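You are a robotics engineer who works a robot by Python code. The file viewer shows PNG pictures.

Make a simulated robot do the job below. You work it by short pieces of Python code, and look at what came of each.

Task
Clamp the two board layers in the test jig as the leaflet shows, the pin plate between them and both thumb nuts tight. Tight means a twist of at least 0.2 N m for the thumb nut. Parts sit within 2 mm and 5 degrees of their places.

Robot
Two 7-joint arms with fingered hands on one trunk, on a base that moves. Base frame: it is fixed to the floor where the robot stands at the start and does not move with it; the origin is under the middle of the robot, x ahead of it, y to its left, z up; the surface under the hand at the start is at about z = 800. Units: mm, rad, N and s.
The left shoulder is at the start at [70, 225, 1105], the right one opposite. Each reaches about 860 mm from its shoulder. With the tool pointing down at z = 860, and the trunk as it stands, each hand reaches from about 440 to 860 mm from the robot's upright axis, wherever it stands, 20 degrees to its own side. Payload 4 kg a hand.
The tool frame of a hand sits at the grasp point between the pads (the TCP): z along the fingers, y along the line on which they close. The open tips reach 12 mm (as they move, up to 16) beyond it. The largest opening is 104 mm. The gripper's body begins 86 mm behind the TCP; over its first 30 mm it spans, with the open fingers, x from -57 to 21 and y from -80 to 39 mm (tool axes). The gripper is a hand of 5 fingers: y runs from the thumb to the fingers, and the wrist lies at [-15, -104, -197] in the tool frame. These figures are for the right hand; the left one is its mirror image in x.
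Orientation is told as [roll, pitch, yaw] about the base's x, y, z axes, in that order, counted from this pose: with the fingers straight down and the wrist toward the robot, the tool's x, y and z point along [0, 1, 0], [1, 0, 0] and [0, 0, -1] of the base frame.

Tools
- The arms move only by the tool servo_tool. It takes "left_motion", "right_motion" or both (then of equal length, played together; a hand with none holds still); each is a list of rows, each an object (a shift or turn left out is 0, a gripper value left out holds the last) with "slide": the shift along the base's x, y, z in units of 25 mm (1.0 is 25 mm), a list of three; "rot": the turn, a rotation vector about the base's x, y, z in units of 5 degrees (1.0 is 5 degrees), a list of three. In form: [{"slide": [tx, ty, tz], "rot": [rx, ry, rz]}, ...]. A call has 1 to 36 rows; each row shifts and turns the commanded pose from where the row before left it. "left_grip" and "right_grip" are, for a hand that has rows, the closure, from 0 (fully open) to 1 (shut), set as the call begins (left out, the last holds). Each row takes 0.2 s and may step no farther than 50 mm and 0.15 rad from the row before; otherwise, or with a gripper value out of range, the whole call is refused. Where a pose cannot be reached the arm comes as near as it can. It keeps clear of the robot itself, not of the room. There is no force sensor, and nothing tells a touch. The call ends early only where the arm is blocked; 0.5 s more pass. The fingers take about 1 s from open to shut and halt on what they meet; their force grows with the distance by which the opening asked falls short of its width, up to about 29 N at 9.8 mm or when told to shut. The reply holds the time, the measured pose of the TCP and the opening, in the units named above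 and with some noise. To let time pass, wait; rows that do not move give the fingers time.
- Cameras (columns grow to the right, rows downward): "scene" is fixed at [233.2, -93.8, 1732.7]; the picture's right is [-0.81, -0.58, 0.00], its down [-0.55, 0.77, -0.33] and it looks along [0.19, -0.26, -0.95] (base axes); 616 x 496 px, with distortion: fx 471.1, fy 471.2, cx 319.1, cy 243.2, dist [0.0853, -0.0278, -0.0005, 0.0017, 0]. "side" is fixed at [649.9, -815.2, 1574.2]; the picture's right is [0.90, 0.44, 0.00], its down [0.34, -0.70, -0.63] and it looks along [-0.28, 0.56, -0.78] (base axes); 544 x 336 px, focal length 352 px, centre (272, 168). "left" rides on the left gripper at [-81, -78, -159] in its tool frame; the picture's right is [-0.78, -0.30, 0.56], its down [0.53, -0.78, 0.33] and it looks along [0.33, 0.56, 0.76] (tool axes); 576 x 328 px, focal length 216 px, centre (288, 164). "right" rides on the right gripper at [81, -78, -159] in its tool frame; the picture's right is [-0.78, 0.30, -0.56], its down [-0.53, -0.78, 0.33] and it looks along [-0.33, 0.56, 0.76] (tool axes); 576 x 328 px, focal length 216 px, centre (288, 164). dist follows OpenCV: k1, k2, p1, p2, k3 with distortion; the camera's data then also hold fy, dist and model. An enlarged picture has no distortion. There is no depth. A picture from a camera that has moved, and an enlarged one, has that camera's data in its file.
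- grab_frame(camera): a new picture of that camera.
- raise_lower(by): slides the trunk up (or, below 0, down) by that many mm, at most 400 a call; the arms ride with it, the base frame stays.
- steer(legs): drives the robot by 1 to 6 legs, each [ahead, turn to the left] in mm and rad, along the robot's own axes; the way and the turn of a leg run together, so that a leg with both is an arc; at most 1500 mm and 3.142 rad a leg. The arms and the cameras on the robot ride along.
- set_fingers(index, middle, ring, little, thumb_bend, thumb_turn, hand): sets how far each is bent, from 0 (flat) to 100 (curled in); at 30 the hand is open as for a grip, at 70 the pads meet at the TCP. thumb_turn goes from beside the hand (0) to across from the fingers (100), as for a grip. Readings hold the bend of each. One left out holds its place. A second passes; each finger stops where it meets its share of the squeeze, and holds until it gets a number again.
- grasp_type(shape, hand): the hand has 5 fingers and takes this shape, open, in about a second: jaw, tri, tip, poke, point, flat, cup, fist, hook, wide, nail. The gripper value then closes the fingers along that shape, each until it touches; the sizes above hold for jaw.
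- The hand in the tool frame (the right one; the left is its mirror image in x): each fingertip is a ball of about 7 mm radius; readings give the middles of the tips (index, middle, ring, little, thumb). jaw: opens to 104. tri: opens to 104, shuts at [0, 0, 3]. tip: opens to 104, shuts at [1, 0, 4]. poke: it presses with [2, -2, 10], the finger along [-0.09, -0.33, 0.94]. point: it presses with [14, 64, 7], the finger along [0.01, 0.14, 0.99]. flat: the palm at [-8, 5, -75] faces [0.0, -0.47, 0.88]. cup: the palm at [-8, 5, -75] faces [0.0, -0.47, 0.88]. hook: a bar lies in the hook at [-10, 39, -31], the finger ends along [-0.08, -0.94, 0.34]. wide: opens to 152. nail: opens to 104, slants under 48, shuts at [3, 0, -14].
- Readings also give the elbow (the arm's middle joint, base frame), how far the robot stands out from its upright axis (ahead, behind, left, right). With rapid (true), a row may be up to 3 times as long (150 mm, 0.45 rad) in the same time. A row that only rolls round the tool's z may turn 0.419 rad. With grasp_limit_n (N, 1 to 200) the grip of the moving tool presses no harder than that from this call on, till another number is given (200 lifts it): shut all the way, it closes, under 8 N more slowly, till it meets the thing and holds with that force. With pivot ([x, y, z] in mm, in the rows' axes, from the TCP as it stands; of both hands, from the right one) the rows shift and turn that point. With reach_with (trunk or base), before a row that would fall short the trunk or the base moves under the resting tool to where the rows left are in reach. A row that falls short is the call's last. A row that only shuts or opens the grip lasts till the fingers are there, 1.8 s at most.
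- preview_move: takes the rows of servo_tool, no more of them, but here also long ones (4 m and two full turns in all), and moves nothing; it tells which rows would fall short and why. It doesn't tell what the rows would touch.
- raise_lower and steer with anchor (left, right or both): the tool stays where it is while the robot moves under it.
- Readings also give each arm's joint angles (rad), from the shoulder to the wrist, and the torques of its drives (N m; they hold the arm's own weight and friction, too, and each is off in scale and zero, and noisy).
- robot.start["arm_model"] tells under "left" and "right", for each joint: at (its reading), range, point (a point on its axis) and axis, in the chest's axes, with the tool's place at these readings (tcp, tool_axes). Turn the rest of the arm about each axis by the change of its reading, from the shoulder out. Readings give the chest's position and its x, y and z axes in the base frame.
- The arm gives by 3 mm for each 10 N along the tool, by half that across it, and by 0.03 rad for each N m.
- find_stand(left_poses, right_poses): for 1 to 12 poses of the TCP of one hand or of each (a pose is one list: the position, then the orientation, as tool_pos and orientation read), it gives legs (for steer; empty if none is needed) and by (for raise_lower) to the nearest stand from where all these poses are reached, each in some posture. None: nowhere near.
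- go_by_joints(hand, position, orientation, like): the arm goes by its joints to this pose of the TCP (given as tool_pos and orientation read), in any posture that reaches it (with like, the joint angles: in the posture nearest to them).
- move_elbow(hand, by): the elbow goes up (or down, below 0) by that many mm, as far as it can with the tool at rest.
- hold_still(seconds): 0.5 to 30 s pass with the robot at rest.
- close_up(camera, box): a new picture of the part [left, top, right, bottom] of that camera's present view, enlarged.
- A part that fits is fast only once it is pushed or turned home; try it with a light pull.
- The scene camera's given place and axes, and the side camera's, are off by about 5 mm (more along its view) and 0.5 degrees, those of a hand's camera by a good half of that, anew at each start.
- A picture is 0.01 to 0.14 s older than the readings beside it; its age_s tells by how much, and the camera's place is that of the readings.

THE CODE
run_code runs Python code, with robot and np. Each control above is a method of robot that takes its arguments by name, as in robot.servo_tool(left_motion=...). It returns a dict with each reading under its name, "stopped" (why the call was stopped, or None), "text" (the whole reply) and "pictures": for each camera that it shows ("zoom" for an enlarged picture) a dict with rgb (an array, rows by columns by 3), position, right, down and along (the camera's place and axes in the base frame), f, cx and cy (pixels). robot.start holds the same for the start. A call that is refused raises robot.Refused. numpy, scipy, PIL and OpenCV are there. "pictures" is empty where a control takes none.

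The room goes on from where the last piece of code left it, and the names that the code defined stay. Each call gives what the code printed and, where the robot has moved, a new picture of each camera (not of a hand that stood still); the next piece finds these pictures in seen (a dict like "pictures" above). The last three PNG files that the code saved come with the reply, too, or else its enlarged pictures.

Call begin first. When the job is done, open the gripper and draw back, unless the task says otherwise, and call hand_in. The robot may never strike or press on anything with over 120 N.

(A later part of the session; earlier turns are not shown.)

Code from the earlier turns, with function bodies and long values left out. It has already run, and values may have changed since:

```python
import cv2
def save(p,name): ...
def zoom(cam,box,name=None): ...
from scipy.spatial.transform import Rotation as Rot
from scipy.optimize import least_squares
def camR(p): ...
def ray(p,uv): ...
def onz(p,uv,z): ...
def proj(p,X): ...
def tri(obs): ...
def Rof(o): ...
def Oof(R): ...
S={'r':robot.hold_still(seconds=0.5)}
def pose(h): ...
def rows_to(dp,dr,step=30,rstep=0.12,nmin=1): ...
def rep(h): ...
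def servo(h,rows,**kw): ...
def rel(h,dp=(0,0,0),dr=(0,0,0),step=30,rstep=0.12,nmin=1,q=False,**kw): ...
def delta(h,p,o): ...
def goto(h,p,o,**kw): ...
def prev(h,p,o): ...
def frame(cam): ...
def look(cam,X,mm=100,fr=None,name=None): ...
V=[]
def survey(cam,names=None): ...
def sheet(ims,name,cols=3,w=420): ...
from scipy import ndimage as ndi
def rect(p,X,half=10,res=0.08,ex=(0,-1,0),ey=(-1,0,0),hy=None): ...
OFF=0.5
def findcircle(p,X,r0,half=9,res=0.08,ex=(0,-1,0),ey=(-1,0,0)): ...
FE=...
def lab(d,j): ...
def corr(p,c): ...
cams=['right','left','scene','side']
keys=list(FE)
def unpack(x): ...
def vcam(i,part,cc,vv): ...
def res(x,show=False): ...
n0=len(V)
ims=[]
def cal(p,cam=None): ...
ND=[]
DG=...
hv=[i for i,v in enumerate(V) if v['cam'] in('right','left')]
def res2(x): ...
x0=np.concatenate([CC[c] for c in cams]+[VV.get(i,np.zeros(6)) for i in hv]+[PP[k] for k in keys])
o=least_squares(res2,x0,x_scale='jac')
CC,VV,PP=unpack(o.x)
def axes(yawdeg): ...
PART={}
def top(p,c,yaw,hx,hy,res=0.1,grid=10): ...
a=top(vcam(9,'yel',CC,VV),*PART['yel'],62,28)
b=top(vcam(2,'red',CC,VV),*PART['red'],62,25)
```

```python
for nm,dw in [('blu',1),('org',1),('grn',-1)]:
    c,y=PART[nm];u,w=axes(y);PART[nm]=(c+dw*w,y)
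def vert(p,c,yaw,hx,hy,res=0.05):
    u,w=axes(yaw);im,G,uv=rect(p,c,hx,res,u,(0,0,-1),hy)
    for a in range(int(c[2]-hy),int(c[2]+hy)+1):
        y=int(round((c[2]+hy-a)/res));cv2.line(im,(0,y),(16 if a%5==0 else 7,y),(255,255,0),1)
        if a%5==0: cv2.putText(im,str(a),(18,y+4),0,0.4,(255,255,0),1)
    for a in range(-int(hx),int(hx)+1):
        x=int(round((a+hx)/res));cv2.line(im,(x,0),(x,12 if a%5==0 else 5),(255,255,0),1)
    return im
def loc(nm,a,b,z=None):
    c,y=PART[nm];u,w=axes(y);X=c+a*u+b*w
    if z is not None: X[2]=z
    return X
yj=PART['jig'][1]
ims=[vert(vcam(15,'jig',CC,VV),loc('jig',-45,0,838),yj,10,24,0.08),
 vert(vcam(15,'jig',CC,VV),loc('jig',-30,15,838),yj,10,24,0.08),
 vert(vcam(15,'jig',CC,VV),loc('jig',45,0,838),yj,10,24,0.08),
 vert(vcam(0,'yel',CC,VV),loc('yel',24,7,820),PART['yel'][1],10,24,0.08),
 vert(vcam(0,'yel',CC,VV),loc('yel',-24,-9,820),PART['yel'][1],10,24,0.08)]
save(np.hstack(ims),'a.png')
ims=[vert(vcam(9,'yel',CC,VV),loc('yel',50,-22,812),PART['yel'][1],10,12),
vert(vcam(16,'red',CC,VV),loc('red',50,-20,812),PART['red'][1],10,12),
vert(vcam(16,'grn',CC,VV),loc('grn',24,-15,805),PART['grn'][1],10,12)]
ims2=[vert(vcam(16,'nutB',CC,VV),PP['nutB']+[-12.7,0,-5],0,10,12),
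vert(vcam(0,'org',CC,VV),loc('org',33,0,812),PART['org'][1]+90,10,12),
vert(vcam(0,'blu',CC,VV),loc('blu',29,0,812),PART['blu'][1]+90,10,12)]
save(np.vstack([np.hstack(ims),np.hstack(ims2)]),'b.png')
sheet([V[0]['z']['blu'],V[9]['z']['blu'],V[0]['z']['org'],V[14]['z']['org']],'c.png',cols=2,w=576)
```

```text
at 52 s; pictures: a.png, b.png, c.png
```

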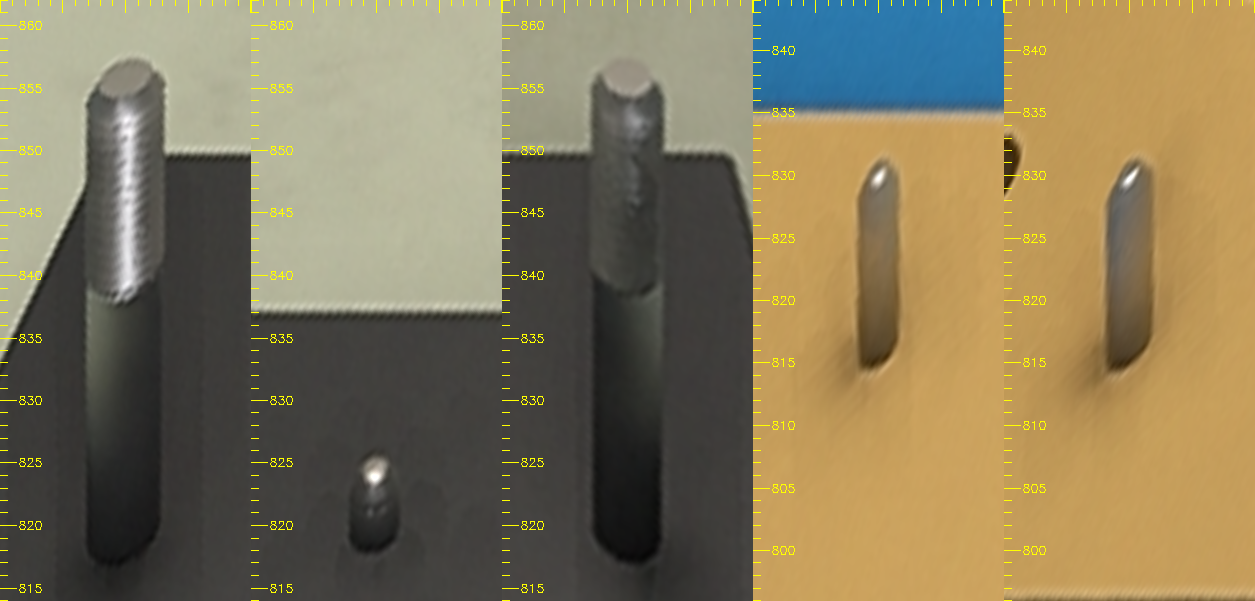

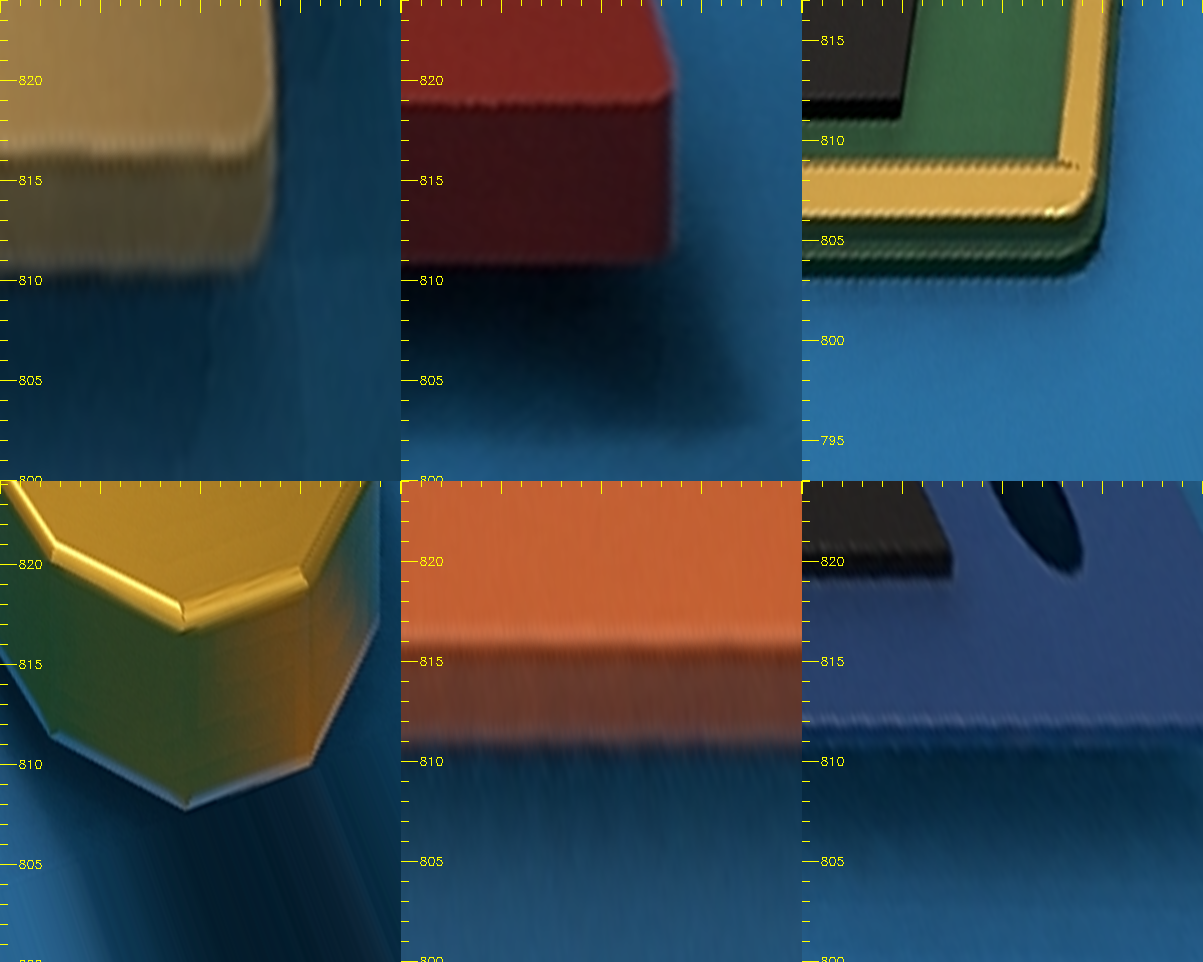

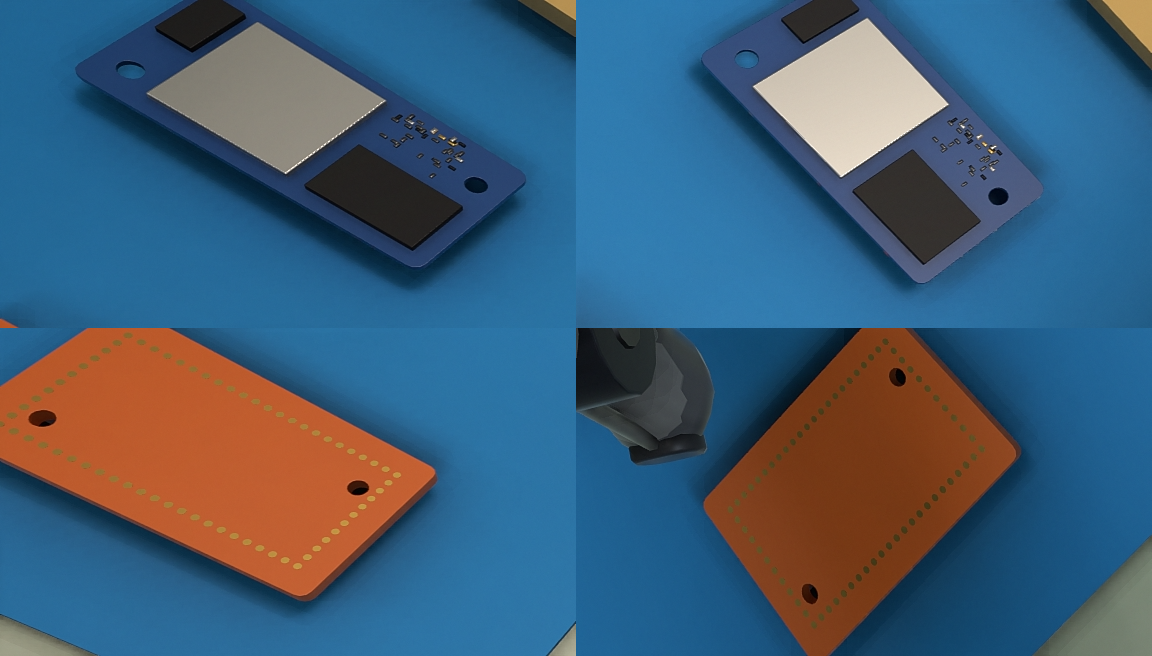

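```python
# part frame: x = u (to the right along jig), y = w (away), z up; origin at top-face centre
def Tyaw(c,yaw):
    u,w=axes(yaw);T=np.eye(4);T[:3,0]=u;T[:3,1]=w;T[:3,3]=c;return T
def m_rect(hx,hy,z,cr=2.5,step=1.5,kind=0,inward=1):
    o=[]
    for sx in(-1,1):
        for b in np.arange(-hy+cr,hy-cr+1e-6,step): o.append([sx*hx,b,z,0,1,0,-sx*inward,0,0,kind,0])
        for a in np.arange(-hx+cr,hx-cr+1e-6,step): o.append([a,sx*hy,z,1,0,0,0,-sx*inward,0,kind,0])
    return np.array(o,float)
def m_circ(x,y,z,r,n=20,inward=1,kind=0):
    t=np.linspace(0,2*np.pi,n,endpoint=False);c,s=np.cos(t),np.sin(t);Z=0*t
    return np.stack([x+r*c,y+r*s,z+Z,-s,c,Z,inward*c,inward*s,Z,kind+Z,Z],1)
def m_cyl(x,y,z0,z1,r,step=1.0):
    return np.array([[x,y,z,0,0,1,s,0,0,3,r] for z in np.arange(z0,z1,step) for s in(-1,1)],float)
# kinds: 0 top edge with colour check, 1 bottom edge (only when the side faces the camera), 2 plain edge, 3 cylinder outline, 4 top edge only when it is a far outline
MOD={
'yel':np.vstack([m_rect(54,22,0),m_circ(-45,0,0,3.33,24),m_circ(45,0,0,3.33,24),m_circ(-30,15,0,2.4),m_rect(54,22,-6,kind=1,step=3)]),
'red':np.vstack([m_rect(54,20,0),m_circ(-45,0,0,3.3,24),m_circ(45,0,0,3.3,24),m_circ(-24,-9,0,2.19),m_circ(24,7,0,2.19)]),
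'org':np.vstack([m_rect(33,19,0,step=1),m_circ(-24,-9,0,1.79),m_circ(24,7,0,1.79)]),
'blu':np.vstack([m_rect(29,15,0,step=1),m_circ(-24,-9,0,1.85),m_circ(24,7,0,1.85)]),
}
def place(M,T,campos):
    P=M[:,:3]@T[:3,:3].T+T[:3,3];t=M[:,3:6]@T[:3,:3].T;n=M[:,6:9]@T[:3,:3].T;k=M[:,9]
    v=campos-P;v/=np.linalg.norm(v,axis=1)[:,None]
    vis=np.ones(len(M),bool);f=(v*n).sum(1)
    vis[k==1]=f[k==1]<-0.25
    vis[k==4]=f[k==4]>0.05
    c=k==3
    if c.any():
        s=np.cross(t[c],v[c]);s/=np.linalg.norm(s,axis=1)[:,None];s*=M[c,6:7]
        P[c]+=s*M[c,10:11];n[c]=-s
    return P,t,n,vis
def prep(p):
    if 'lab' not in p: p['lab']=cv2.cvtColor(p['rgb'].astype(np.float32)/255,cv2.COLOR_RGB2Lab)
    return p
def colok(nm,rgb):
    r,g,b=rgb.T;s=r+g+b+1e-3
    if nm=='yel' or nm=='nut': return (r>g*1.03)&(g>b*1.25)&(s>90)
    if nm=='red': return (r>1.7*g)&(r>1.7*b)
    if nm=='org': return (r>1.45*g)&(r>2*b)
    if nm=='blu': return (b>1.15*g)&(b>1.15*r)&(r>0.45*g)
    if nm=='grn': return (g>1.15*b)&(s>60)
    return np.ones(len(r),bool)
def samp(im,xy): return cv2.remap(im,(xy[...,0]-OFF).astype(np.float32),(xy[...,1]-OFF).astype(np.float32),cv2.INTER_LINEAR,borderMode=cv2.BORDER_REPLICATE)
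def search(p,M,T,rng,nm=None,gmin=2.0,occ=None):
    P,t,n,vis=place(M,T,np.array(p['position']))
    uv=proj(p,P);tt=proj(p,P+0.1*t)-uv;tt/=np.linalg.norm(tt,axis=1)[:,None]
    nn=np.stack([-tt[:,1],tt[:,0]],1);sg=np.sign(((proj(p,P+0.1*n)-uv)*nn).sum(1));nn*=-sg[:,None]
    H,Wd=p['rgb'].shape[:2];sc=p['f']/((P-p['position'])@p['along'])
    R=max(2.0,rng*np.median(sc))
    vis&=(uv[:,0]>R+3)&(uv[:,0]<Wd-R-3)&(uv[:,1]>R+3)&(uv[:,1]<H-R-3)&(sc>0)
    if occ is not None: vis&=~occ(P,np.array(p['position']))
    idx=np.where(vis)[0]
    if len(idx)==0: return idx,np.zeros((0,2)),np.zeros((0,2)),np.zeros(0)
    uv,tt,nn=uv[idx],tt[idx],nn[idx]
    s=np.arange(-R-2,R+2.01,0.5)
    base=uv[:,None]+s[None,:,None]*nn[:,None]
    pr=sum(samp(p['lab'],base+a*tt[:,None]) for a in(-1,0,1))/3
    g=np.linalg.norm(ndi.gaussian_filter1d(pr,1.4,axis=1,order=1,mode='nearest'),axis=2)*2
    sco=g*np.exp(-0.5*(s/R)**2)[None]
    if nm:
        cin=samp(p['rgb'],base-2.5*nn[:,None]).reshape(-1,3).astype(float)
        ok=colok(nm,cin).reshape(g.shape)|(M[idx,9]!=0)[:,None];sco=sco*ok
    pk=np.zeros_like(g,bool);pk[:,4:-4]=(g[:,4:-4]>=g[:,3:-5])&(g[:,4:-4]>=g[:,5:-3])
    sco=sco*pk
    k=sco.argmax(1).clip(1,len(s)-2);a=np.arange(len(idx))
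    g0,g1,g2=g[a,k-1],g[a,k],g[a,k+1]
    ds=s[k]+0.5*np.clip(0.5*(g0-g2)/(g0-2*g1+g2-1e-9),-1,1)
    ok=(sco[a,k]>0)&(g1>gmin)
    return idx[ok],(uv+ds[:,None]*nn)[ok],nn[ok],sc[idx][ok]
def dT(T,x):
    T2=T.copy();T2[:3,:3]=Rot.from_rotvec(x[3:6]).as_matrix()@T[:3,:3];T2[:3,3]=T[:3,3]+x[:3];return T2
def draw(p,items,zm=2):
    im=cv2.resize(p['rgb'],None,fx=zm,fy=zm,interpolation=cv2.INTER_CUBIC)
    for M,T,col in items:
        P,t,n,vis=place(M,T,np.array(p['position']))
        for u in proj(p,P[vis]):
            if abs(u).max()<5000: cv2.circle(im,(int((u[0]*zm-.5)*16),int((u[1]*zm-.5)*16)),16,col,-1,cv2.LINE_AA,4)
    return im
# jig base
TJ=Tyaw(np.r_[PART['jig'][0][:2],819.7],PART['jig'][1])
def jigM(q): 
    M=np.vstack([m_rect(61,36,0,kind=4,step=2,cr=3),m_rect(61,36,-18,kind=1,step=2,cr=3)])
    M[:,0]=M[:,0]*q[0]/61+q[4];M[:,1]=M[:,1]*q[1]/36+q[5];M[:,2]=np.where(M[:,9]==4,q[2],q[3]);return M
jv=[prep(vcam(i,'jig',CC,VV)) for i in [1,3,4,7,8,11,14,15,18]]
q=np.array([61,36,0,-18,0,0.])
for rng in [3,2,1,0.6]:
    obs=[search(p,jigM(q),TJ,rng) for p in jv]
    def rs(q):
        M=jigM(q);return np.concatenate([((proj(p,place(M[i],TJ,p['position'])[0])-uv)*nn).sum(1)/sc for p,(i,uv,nn,sc) in zip(jv,obs)])
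    o=least_squares(rs,q,loss='cauchy',f_scale=rng/4);q=o.x;print(q,np.median(abs(o.fun)),len(o.fun))
QJ=q
MOD['jig']=np.vstack([jigM(q),m_cyl(-45,0,22,34,3),m_cyl(45,0,22,34,3)])
sheet([draw(p,[(MOD['jig'],TJ,(255,0,0))]) for p in jv[:8]],'a.png',cols=2,w=640)
```

```text
[ 61.684  36.403  -0.477 -17.977   0.109   0.162] 0.07399772456141102 1122
[ 61.803  36.439  -0.695 -17.871   0.043   0.21 ] 0.055712604064781145 1117
[ 61.831  36.794  -0.811 -16.725   0.024  -0.091] 0.041615315118811676 1117
[ 61.853  36.843  -0.857 -16.62    0.028  -0.123] 0.03394002074187584 1115
at 52 s; pictures: none, as the robot has not moved
```

```python
sheet([draw(p,[(MOD['jig'],TJ,(255,0,0))]) for p in [jv[0],jv[4],jv[7],jv[6]]],'b.png',cols=2,w=700)
sheet([draw(p,[(MOD['jig'],TJ,(255,0,0))]) for p in [jv[1],jv[2]]],'c.png',cols=2,w=700)
```

```text
at 52 s; pictures: b.png, c.png
```

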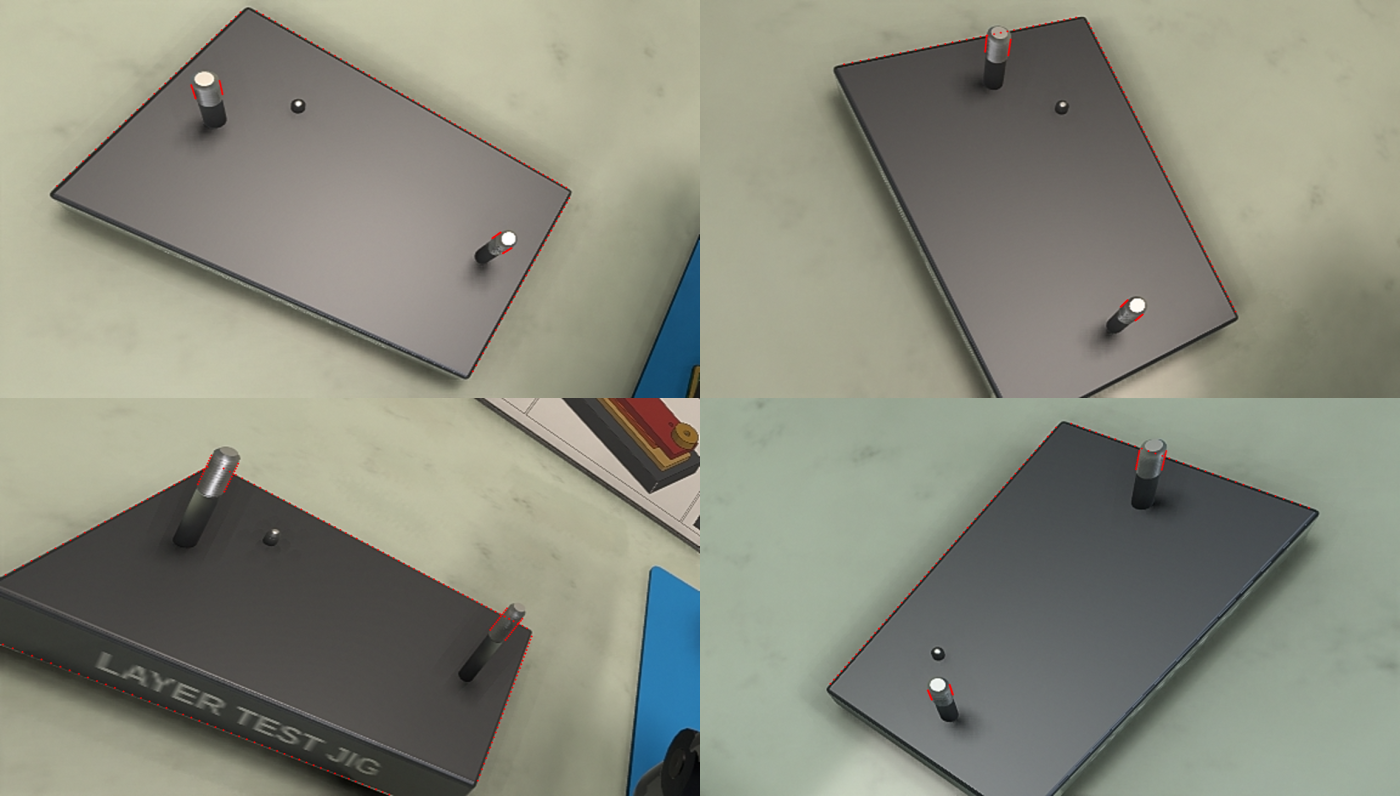

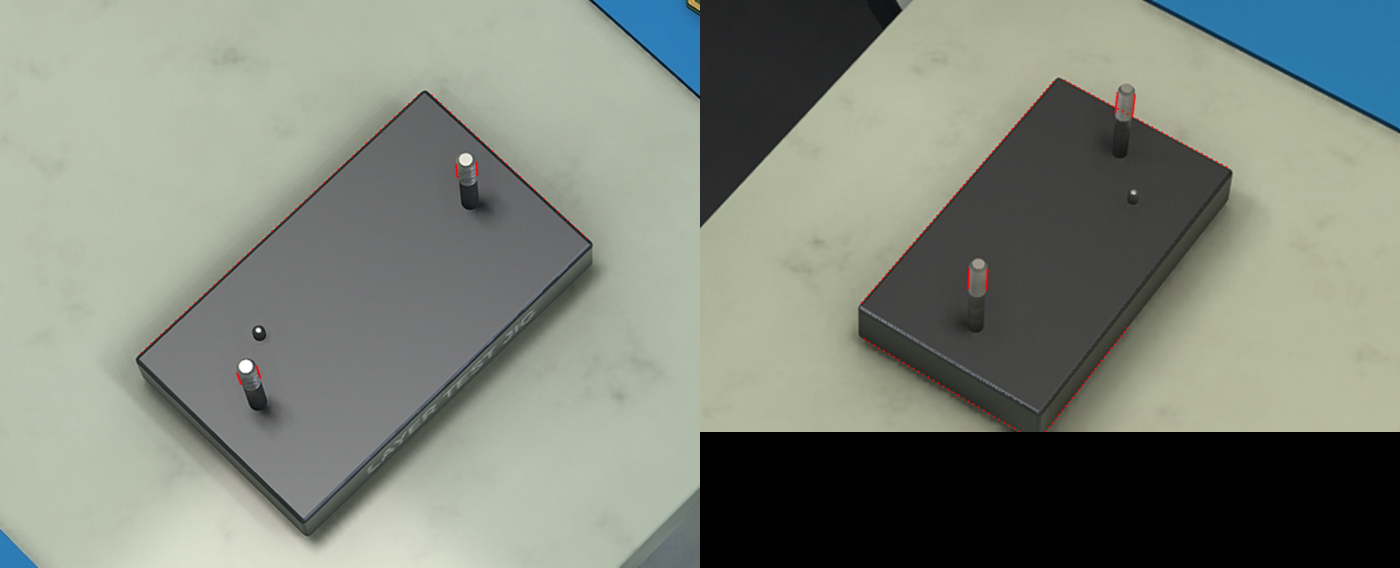

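```python
TP={k:Tyaw(*PART[k]) for k in ['yel','red','org','blu']}
def snap(X,mm=140,cams=('right','scene','side')):
    out=[]
    for c in cams:
        z=look(c,X,mm)
        if z is not None: out.append(prep(cal(z)))
    return out
def boxocc(T,hx,hy,z0,z1):
    def f(P,C):
        a=(P-T[:3,3])@T[:3,:3];b=(C-T[:3,3])@T[:3,:3];d=b-a
        lo=(np.array([-hx,-hy,z0])-a)/d;hi=(np.array([hx,hy,z1])-a)/d
        t0=np.minimum(lo,hi).max(1);t1=np.maximum(lo,hi).min(1)
        return (t0<t1)&(t1>0)
    return f
BOX={'yel':(55,23,-7,1),'red':(55,21,-9,1),'org':(34,20,-6,1),'blu':(30,16,-2,1.5),'grn':(30,16,-4,1),'nut':(13,13,-10,1)}
def fit(nm,T0,pics,statics=(),rngs=(3,2,1.2,0.7,0.5),prior=(3,3,3,.06,.06,.06),show='a.png',q=False):
    hc=sorted({p['cam'] for p in pics if p['cam'] in('right','left')})
    x=np.zeros(6+6*len(hc));M=MOD[nm] if nm else None
    def cam(p,x): 
        if p['cam'] in hc:
            j=6+6*hc.index(p['cam']);return corr(p,x[j:j+6])
        return p
    pr=np.array(list(prior)+[.8,.8,.8,.002,.002,.002]*len(hc))
    for rng in rngs:
        obs=[];T=dT(T0,x)
        for p in pics:
            pc=cam(p,x)
            if nm:
                i,uv,nn,sc=search(pc,M,T,rng,nm);obs.append((p,M[i],None,uv,nn,sc))
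            for sn,Ts in statics:
                i,uv,nn,sc=search(pc,MOD[sn],Ts,rng,sn,occ=boxocc(T,*BOX[nm]) if nm else None)
                if p['cam'] in hc or rng==rngs[-1]: obs.append((p,MOD[sn][i],Ts,uv,nn,sc))
        obs=[o for o in obs if len(o[1])]
        def parts(x):
            T=dT(T0,x);return [((proj(cam(p,x),place(m,T if Ts is None else Ts,p['position'])[0])-uv)*nn).sum(1)/sc for p,m,Ts,uv,nn,sc in obs]
        c=rng/4
        def rs(x):
            e=np.concatenate(parts(x));e=np.sign(e)*c*np.sqrt(np.log1p((e/c)**2))
            return np.concatenate([e/0.25,x/pr])
        o=least_squares(rs,x,x_scale=pr,max_nfev=15);x=o.x
    T=dT(T0,x)
    if not q:
        print(' fit',' '.join(f"{ob[0]['cam']}{'' if ob[2] is None else '*'}:{(abs(e)<0.15).sum()}/{len(e)}({np.median(abs(e)):.2f})" for ob,e in zip(obs,parts(x))))
        J=o.jac;print(' sd',np.sqrt(np.diag(np.linalg.inv(J.T@J)))[:6]*[1,1,1,57,57,57],'cam shifts',[(h,(x[6+6*j:9+6*j]@camR([p for p in pics if p['cam']==h][0])).round(2)) for j,h in enumerate(hc)])
    S['pics']=[cam(p,x) for p in pics]
    if show: sheet([draw(p,([(M,T,(0,255,0) if nm!='grn' else (255,0,255))] if nm else [])+[(MOD[sn],Ts,(255,0,0)) for sn,Ts in statics]) for p in S['pics']],show,cols=2,w=700)
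    return T
def inJ(T,ref=None):
    D=np.linalg.inv(TJ if ref is None else ref)@T;return np.r_[D[:3,3],np.degrees(Rot.from_matrix(D[:3,:3]).as_rotvec())]
def Ttool(h='right'):
    p,R=pose(h);T=np.eye(4);T[:3,:3]=R;T[:3,3]=p;return T
CMD={h:Ttool(h) for h in('left','right')}
_servo=servo
def rel(h,dp=(0,0,0),dr=(0,0,0),step=30,rstep=0.12,nmin=1,q=False,**kw):
    dp=np.array(dp,float);dr=np.array(dr,float)
    r=servo(h,rows_to(dp,dr,step,rstep,nmin),**kw)
    CMD[h]=dT(CMD[h],np.r_[dp,dr])
    if not q:
        rep(h);T=Ttool(h);print('   meas-cmd',T[:3,3]-CMD[h][:3,3],np.degrees(Rot.from_matrix(T[:3,:3]@CMD[h][:3,:3].T).as_rotvec()))
    return r
S['r']=robot.grasp_type(shape='tri',hand='right')
goto('left',[560,170,1060],[0,0,0])
c,y=PART['yel']
prev('right',c+[0,0,0],[0,0,y])
goto('right',c+[0,0,110],[0,0,y],right_grip=0.38)
goto('right',c+[0,0,40],[0,0,y],step=15)
print(S['r']['right_fingertips'])
pics=snap(c,120)
T=fit('yel',TP['yel'],pics);print(inJ(T,TP['yel']))
```

```text
left [559.6, 170.6, 1060.8] [-0.06  0.    0.4 ] w 103.6 q [1.545, 0.714, -1.049, 1.857, 1.105, -1.745, 0.976] stop None t 54.3
   meas-cmd [-0.4  0.6  0.8] [-0.057 -0.     0.401]
every row is in reach
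right fingertips at the last pose, as now bent (base frame): [[679.0, -105.0, 814.0], [678.0, -123.0, 813.0], [611.0, -130.0, 872.0], [608.0, -141.0, 878.0], [562.0, -98.0, 815.0]]
right [620.1, -106.8, 926.7] [ 0.11 -0.11 -7.73] w 64.1 q [1.077, 0.347, -0.815, 1.667, 0.494, -1.772, 0.906] stop None t 57.5
   meas-cmd [-1.462 -0.451  0.655] [ 0.098 -0.129  0.096]
right [621.6, -105.1, 856.9] [ 0.11  0.   -7.73] w 64.1 q [0.969, 0.37, -0.878, 1.642, 0.431, -1.635, 0.942] stop None t 59.0
   meas-cmd [-1.324  0.297  1.309] [ 0.212 -0.145  0.192]
[[8.2, 39.1, 3.5], [-9.7, 38.5, 3.7], [-25.2, -6.9, -54.9], [-35.9, -8.3, -62.3], [0.0, -38.9, 2.8]]
 fit right:222/228(0.03) scene:50/53(0.02) side:119/183(0.08)
 sd [0.031 0.055 0.093 0.096 0.177 0.055] cam shifts [('right', array([-0.78,  0.39, -0.08]))]
[ 0.017  0.035 -0.067 -0.39  -0.087 -0.007]
at 59 s; pictures: scene, right, left, side, a.png
```

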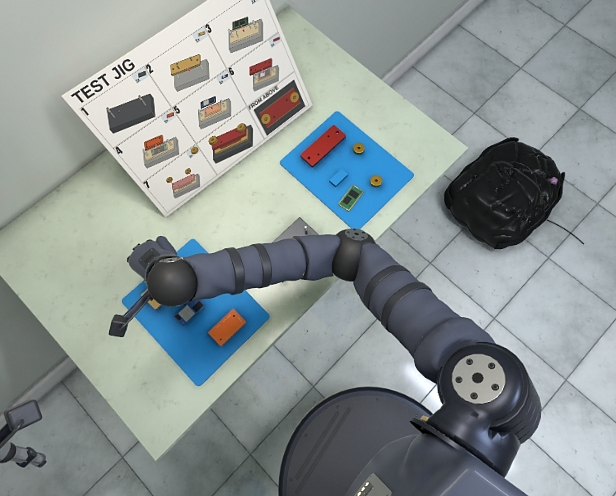

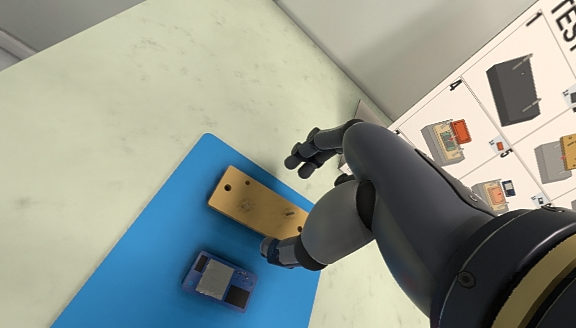

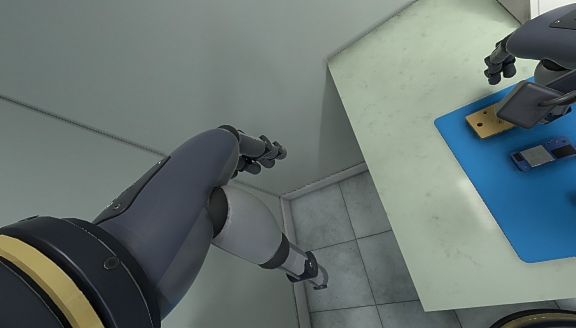

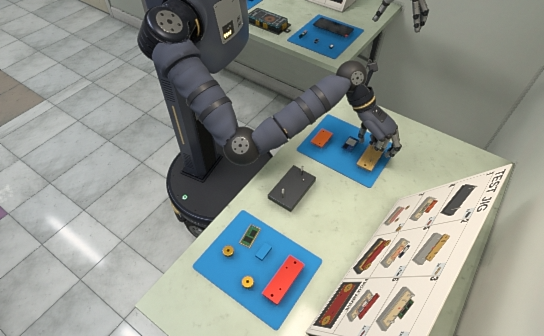

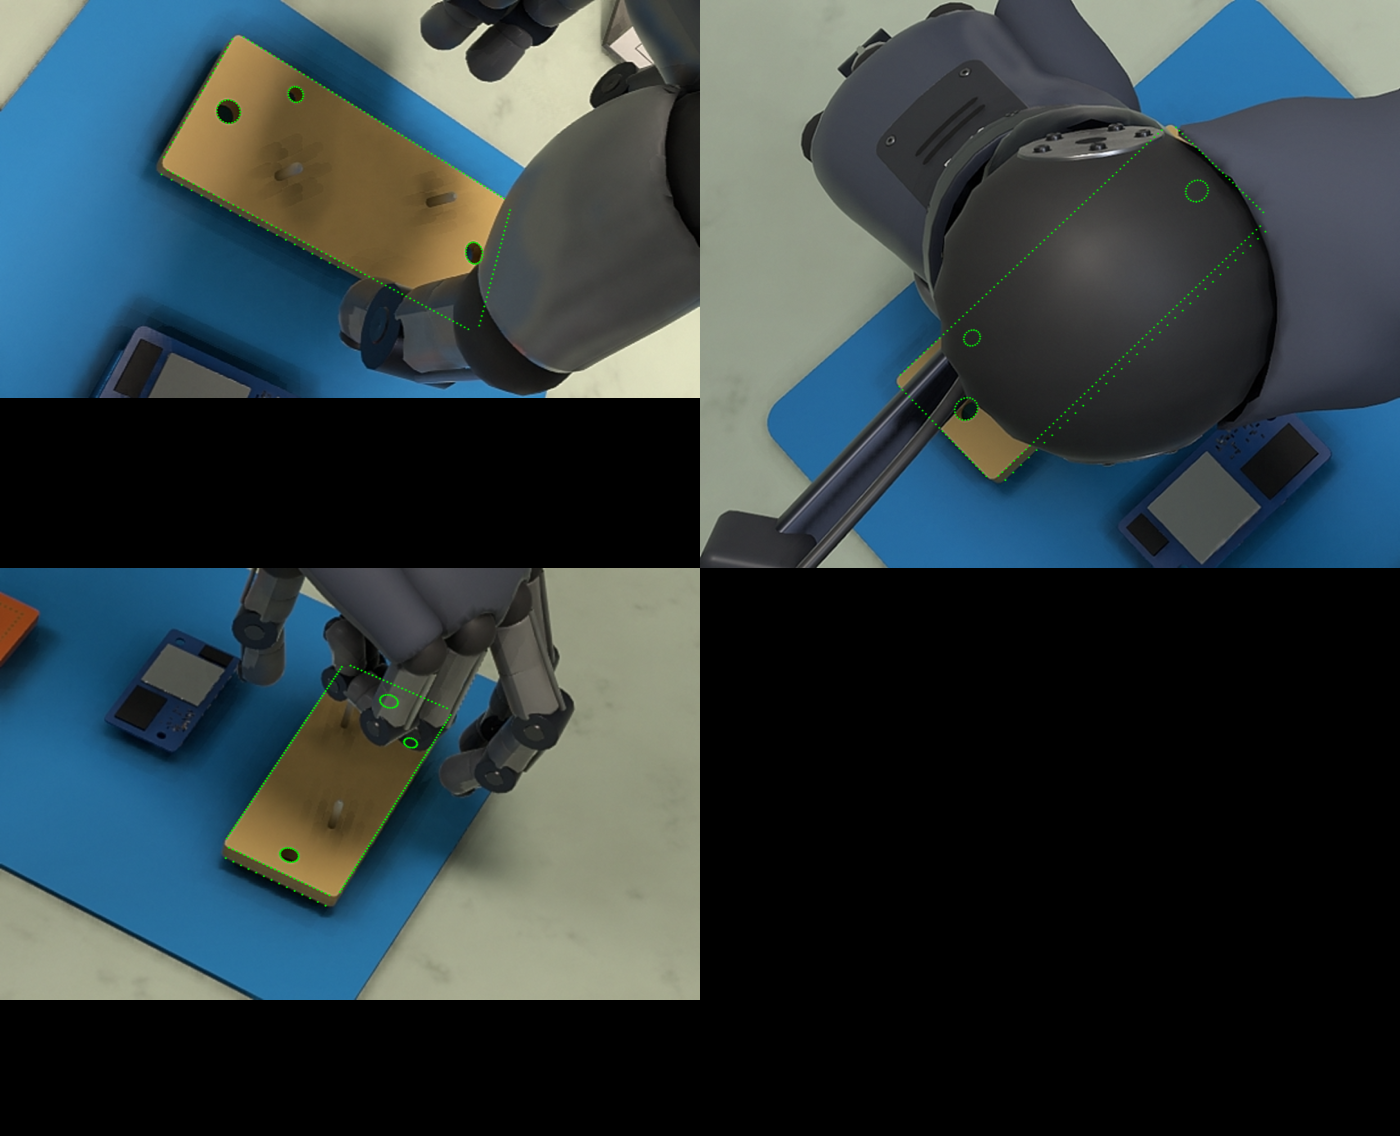

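```python
print(S['r']['right_elbow'],S['r']['chest position'])
def tips(h='right'):
    T=Ttool(h);return np.array(S['r'][h+'_fingertips'])@T[:3,:3].T+T[:3,3]
def drawtips(p,X,r=7,zm=2):
    im=cv2.resize(p['rgb'],None,fx=zm,fy=zm,interpolation=cv2.INTER_CUBIC)
    for x in X:
        v=x-p['position'];v/=np.linalg.norm(v);a=np.cross(v,[0,0,1]);a/=np.linalg.norm(a);b=np.cross(v,a)
        for t in np.linspace(0,6.28,40):
            u=proj(p,x+r*(a*np.cos(t)+b*np.sin(t)))*zm;cv2.circle(im,(int(u[0]),int(u[1])),1,(0,255,0),-1)
    return im
X=tips()[[0,1,4]];print(X)
ims=[]
for cam in ['right','side','left']:
    z=cal(look(cam,X.mean(0),100));ims.append(drawtips(z,X))
sheet(ims,'a.png',cols=2,w=800)
```

```text
[332.0, -329.5, 937.3] [-1.0, -0.6, 1104.9]
[[ 661.449 -102.23   853.416]
 [ 658.445 -119.886  853.181]
 [ 583.055  -99.859  854.1  ]]
at 59 s; pictures: a.png
```

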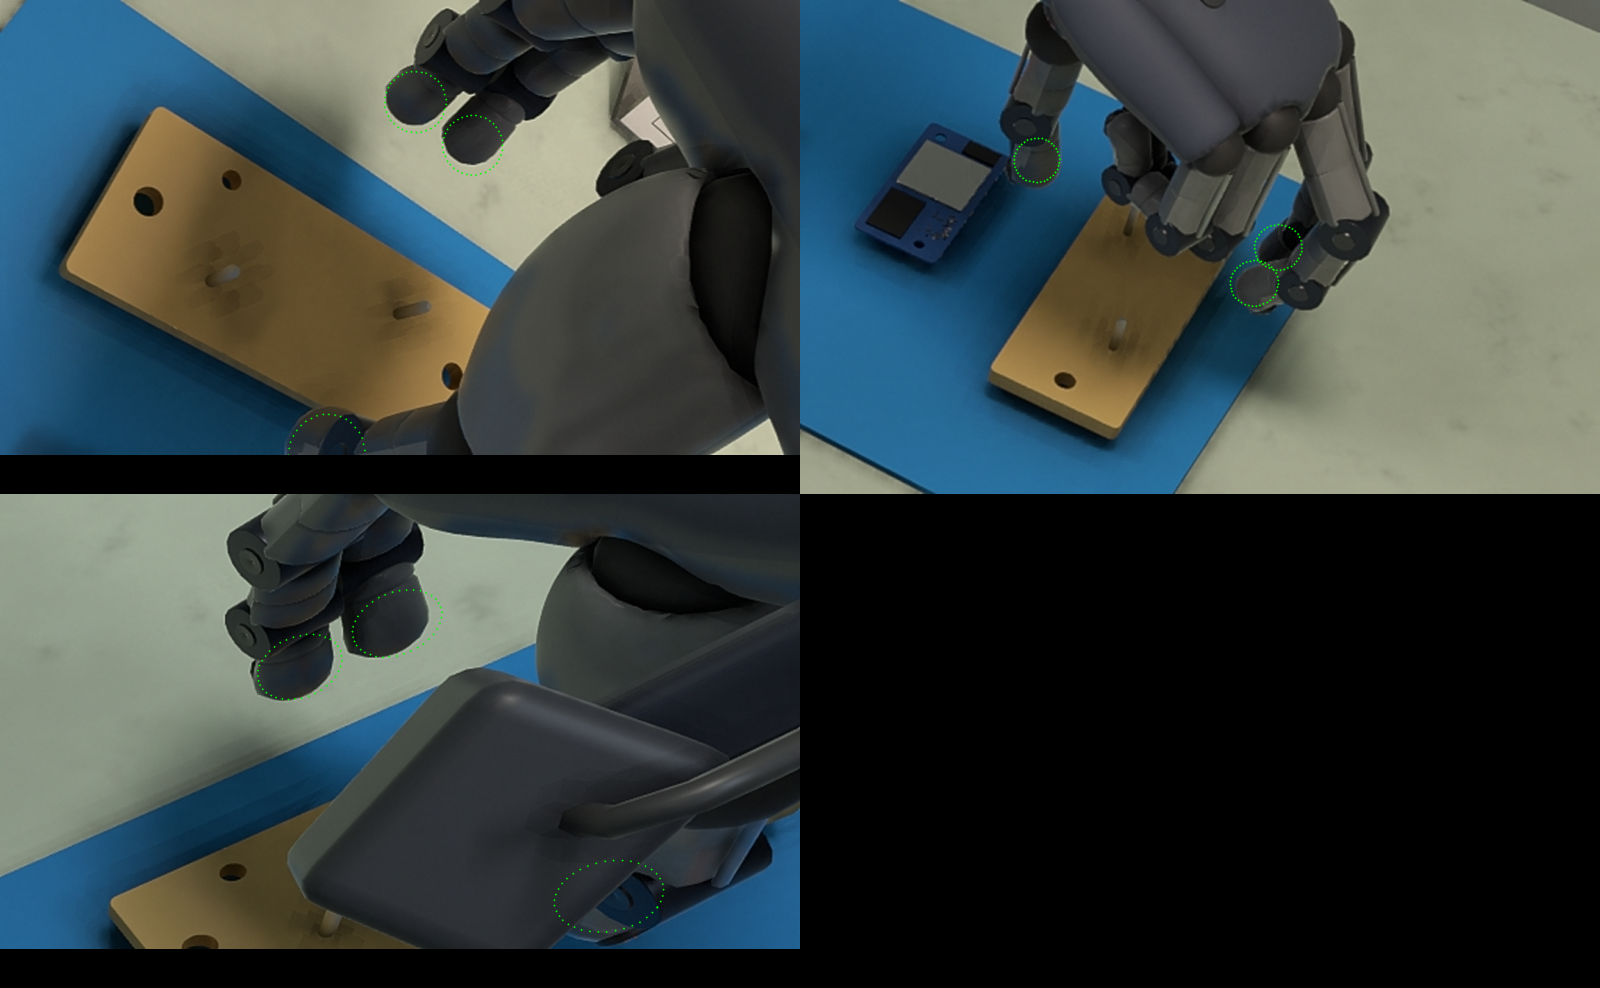

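```python
S['r']=robot.move_elbow(hand='right',by=120);rep('right');print(S['r']['right_elbow'])
c,y=PART['yel']
goto('right',c+[0,0,15],[0,0,y],step=10)
goto('right',np.r_[c[:2],816.8],[0,0,y],step=6)
print(tips()[[0,1,4]])
pics=snap(c,120,('right','side'));T=fit('yel',TP['yel'],pics,show=None);print(inJ(T,TP['yel']))
X=tips()[[0,1,4]];sheet([drawtips(p,X) for p in pics],'a.png',cols=2,w=700)
```

```text
right [622.8, -104.3, 856.5] [ 0.11  0.   -7.73] w 64.1 q [1.405, 0.529, -1.504, 1.641, 0.805, -1.368, 1.311] stop None t 60.5
[363.6, -377.9, 1059.6]
right [620.9, -107.0, 832.0] [ 0.11 -0.11 -7.73] w 64.1 q [1.358, 0.531, -1.517, 1.635, 0.759, -1.337, 1.328] stop None t 61.6
   meas-cmd [-0.685 -0.054  1.664] [ 0.309 -0.274  0.288]
right [622.2, -105.8, 815.5] [-0.23  0.17 -7.96] w 63.6 q [1.332, 0.517, -1.525, 1.609, 0.737, -1.319, 1.335] stop None t 62.6
   meas-cmd [ 0.053 -0.006  0.364] [ 0.106 -0.072  0.155]
[[ 662.046 -103.109  811.85 ]
 [ 658.972 -120.754  811.723]
 [ 583.665 -100.42   812.817]]
 fit right:197/199(0.04) side:102/133(0.06)
 sd [0.071 0.582 0.625 0.218 0.245 0.087] cam shifts [('right', array([ 0.26, -0.09,  0.2 ]))]
[-0.201 -0.037  0.04  -0.174  0.32  -0.   ]
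at 63 s; pictures: scene, right, side, a.png
```

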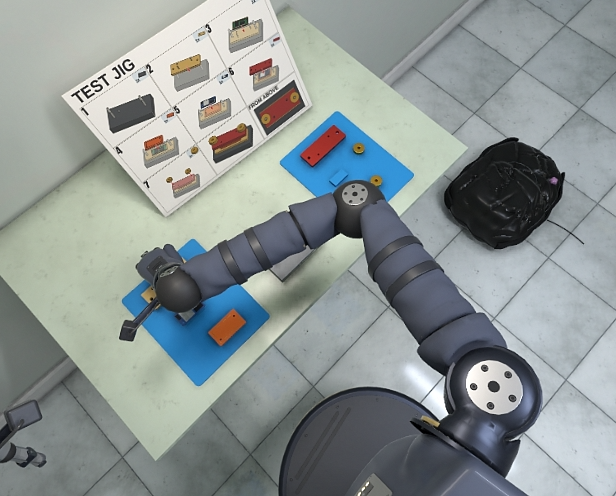

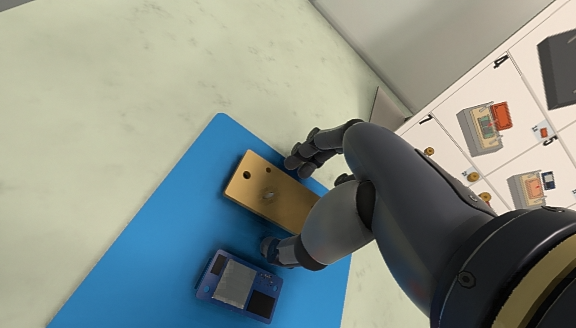

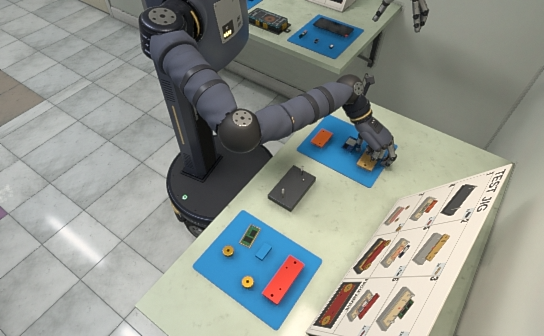

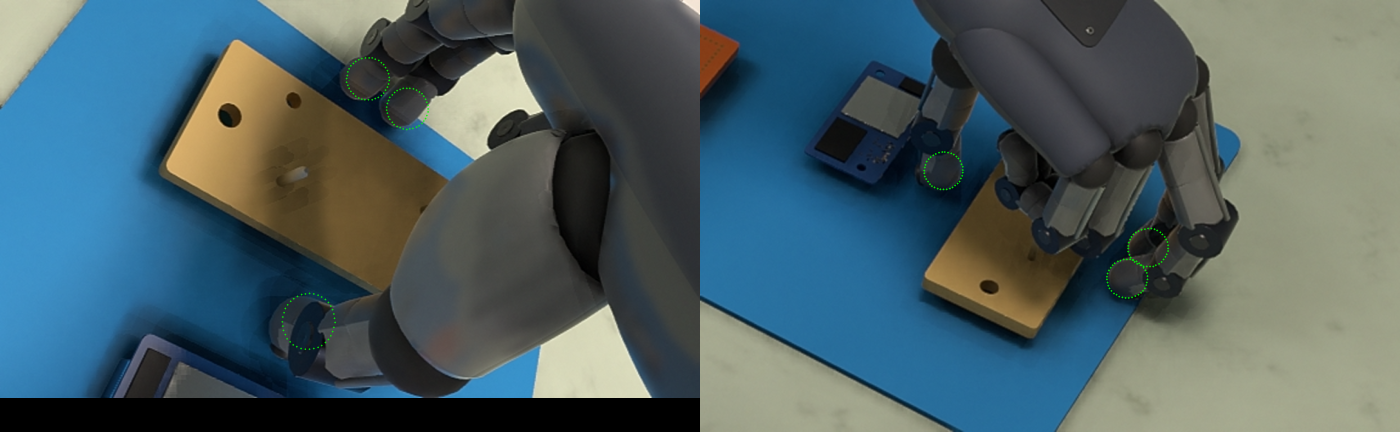

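```python
rel('right',[-0.5,0,1.0])
r=rel('right',right_grip=1.0,grasp_limit_n=10);print(r['right_fingertips'])
pics=snap(c,120,('right','side'));T=fit('yel',TP['yel'],pics,show=None);print(inJ(T,TP['yel']))
G=np.linalg.inv(Ttool())@T
rel('right',[0,0,24],step=8)
rel('right',[0,0,50],step=20)
T=fit('yel',Ttool()@G,snap(Ttool()[:3,3],120));print(inJ(T,Ttool()@G));G=np.linalg.inv(Ttool())@T
```

```text
right [621.4, -105.8, 815.9] [-0.23  0.17 -7.96] w 63.6 q [1.333, 0.518, -1.525, 1.614, 0.737, -1.323, 1.335] stop None t 63.3
   meas-cmd [-0.247 -0.006 -0.236] [ 0.106 -0.072  0.155]
right [621.4, -105.8, 815.9] [-0.23  0.17 -7.96] w 39.9 q [1.333, 0.518, -1.525, 1.614, 0.737, -1.323, 1.335] stop None t 65.0
   meas-cmd [-0.247 -0.006 -0.236] [ 0.106 -0.072  0.155]
[[8.6, 26.1, 4.3], [-8.4, 26.3, 3.9], [-24.7, -6.8, -59.5], [-36.0, -7.5, -64.9], [0.5, -26.9, 2.6]]
 fit right:173/179(0.03) side:96/125(0.06)
 sd [0.084 0.578 0.62  0.236 0.257 0.111] cam shifts [('right', array([-0.41, -0.26,  0.15]))]
[-0.378 -0.893  0.293 -0.846  0.301 -0.273]
right [622.2, -105.3, 842.2] [-0.23  0.06 -7.96] w 39.0 q [1.386, 0.527, -1.522, 1.637, 0.785, -1.354, 1.328] stop None t 66.0
   meas-cmd [0.553 0.494 2.064] [ 0.09  -0.185  0.155]
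right [621.7, -105.1, 889.7] [-0.11  0.17 -7.91] w 39.0 q [1.452, 0.531, -1.464, 1.655, 0.859, -1.429, 1.281] stop None t 67.1
   meas-cmd [ 0.053  0.694 -0.436] [ 0.22  -0.088  0.212]
 fit right:151/170(0.04) scene:47/53(0.05) side:83/141(0.11)
 sd [0.051 0.068 0.156 0.15  0.211 0.096] cam shifts [('right', array([-1.49,  0.23,  0.16]))]
[ 0.594 -0.972  0.051  0.818  0.036  0.455]
at 67 s; pictures: scene, right, side, a.png
```

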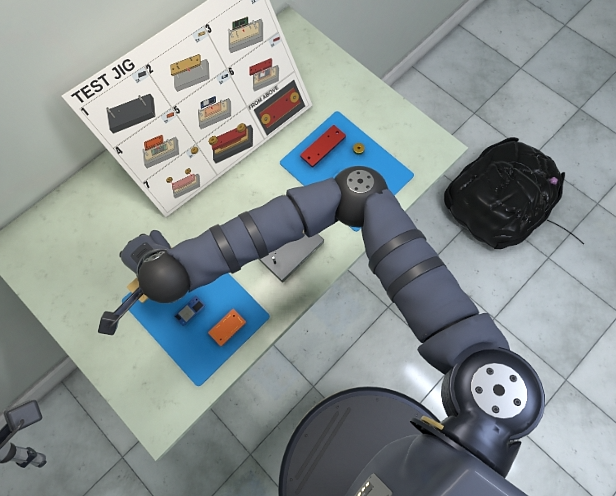

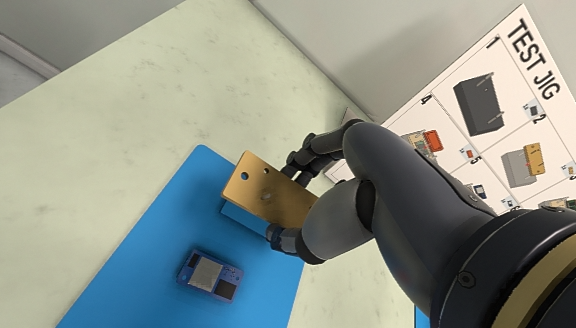

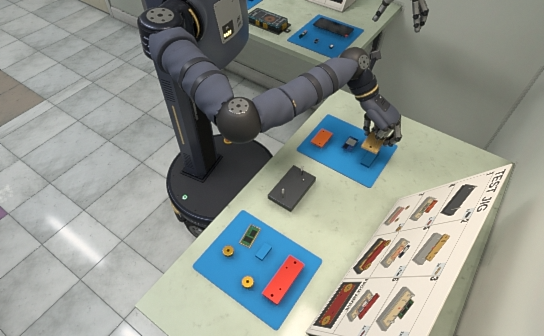

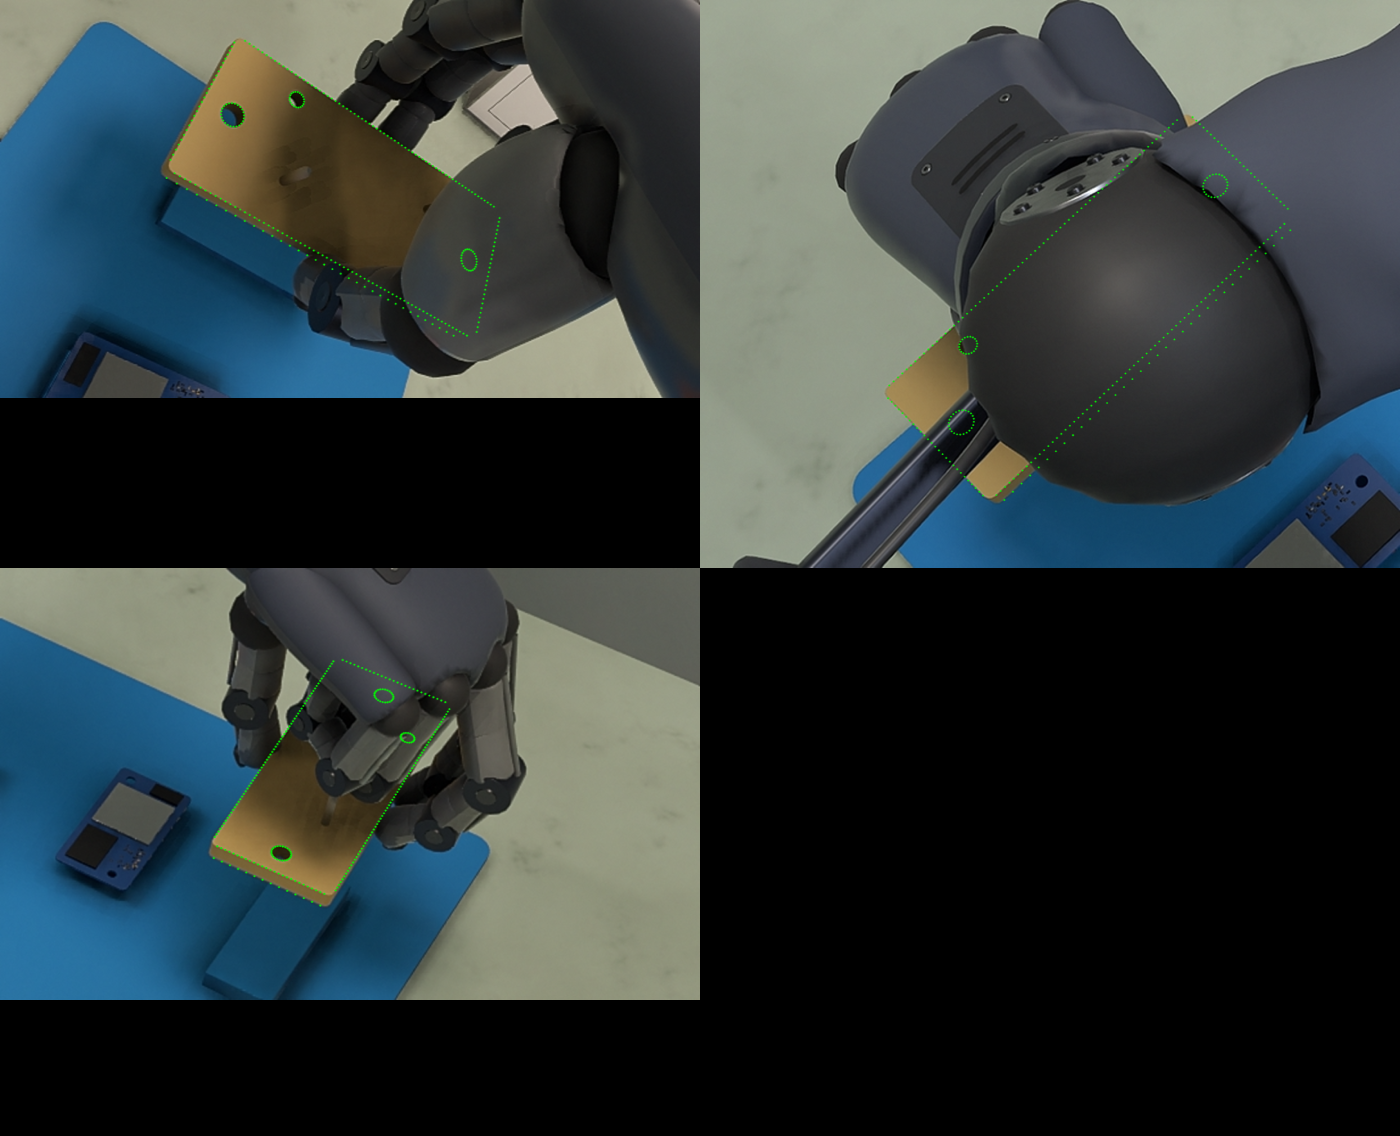

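```python
def Jpose(u=0,w=0,z=0,yaw=0):
    T=np.eye(4);T[:3,3]=[u,w,z];T[:3,:3]=Rot.from_euler('z',yaw,degrees=True).as_matrix();return TJ@T
def movepart(T,Tt,h='right',**kw):
    Tt0=Ttool(h);Tn=Tt@np.linalg.inv(T)@Tt0
    return rel(h,Tn[:3,3]-Tt0[:3,3],Rot.from_matrix(Tn[:3,:3]@Tt0[:3,:3].T).as_rotvec(),**kw)
ST=[('jig',TJ)]
def measure(nm,mm=150,cams=('right','scene','side'),**kw):
    global G,T
    T0=Ttool()@G
    T=fit(nm,T0,snap((T0[:3,3]+TJ[:3,3])/2 if np.linalg.norm(T0[:3,3]-TJ[:3,3])<70 else T0[:3,3],mm,cams),ST,**kw)
    G=np.linalg.inv(Ttool())@T;print(' in jig',inJ(T));return T
movepart(T,Jpose(z=75),step=25)
print(S['r']['right_elbow'])
movepart(Ttool()@G,Jpose(z=42+8),step=8)
measure('yel');
```

```text
right [466.0, -305.0, 895.1] [-0.63  0.46 -9.91] w 39.0 q [1.401, 1.335, -1.426, 2.293, 0.935, -1.328, 1.196] stop None t 70.1
   meas-cmd [1.245 1.095 0.666] [0.209 0.227 0.087]
[165.6, -539.9, 1088.5]
right [464.0, -304.3, 870.4] [-0.57 -0.29 -9.85] w 37.8 q [1.337, 1.342, -1.457, 2.297, 0.841, -1.274, 1.234] stop None t 71.1
   meas-cmd [0.437 2.196 2.068] [ 0.129 -0.195  0.02 ]
 fit right:160/181(0.03) right*:5/13(0.23) scene:138/155(0.07) scene*:6/6(0.02) side:109/152(0.09) side*:76/79(0.05)
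 sd [0.031 0.052 0.092 0.158 0.177 0.055] cam shifts [('right', array([-0.17,  0.27,  1.52]))]
 in jig [ 0.423 -0.427 52.125 -0.447  0.773 -1.48 ]
at 71 s; pictures: scene, right, side, a.png
```

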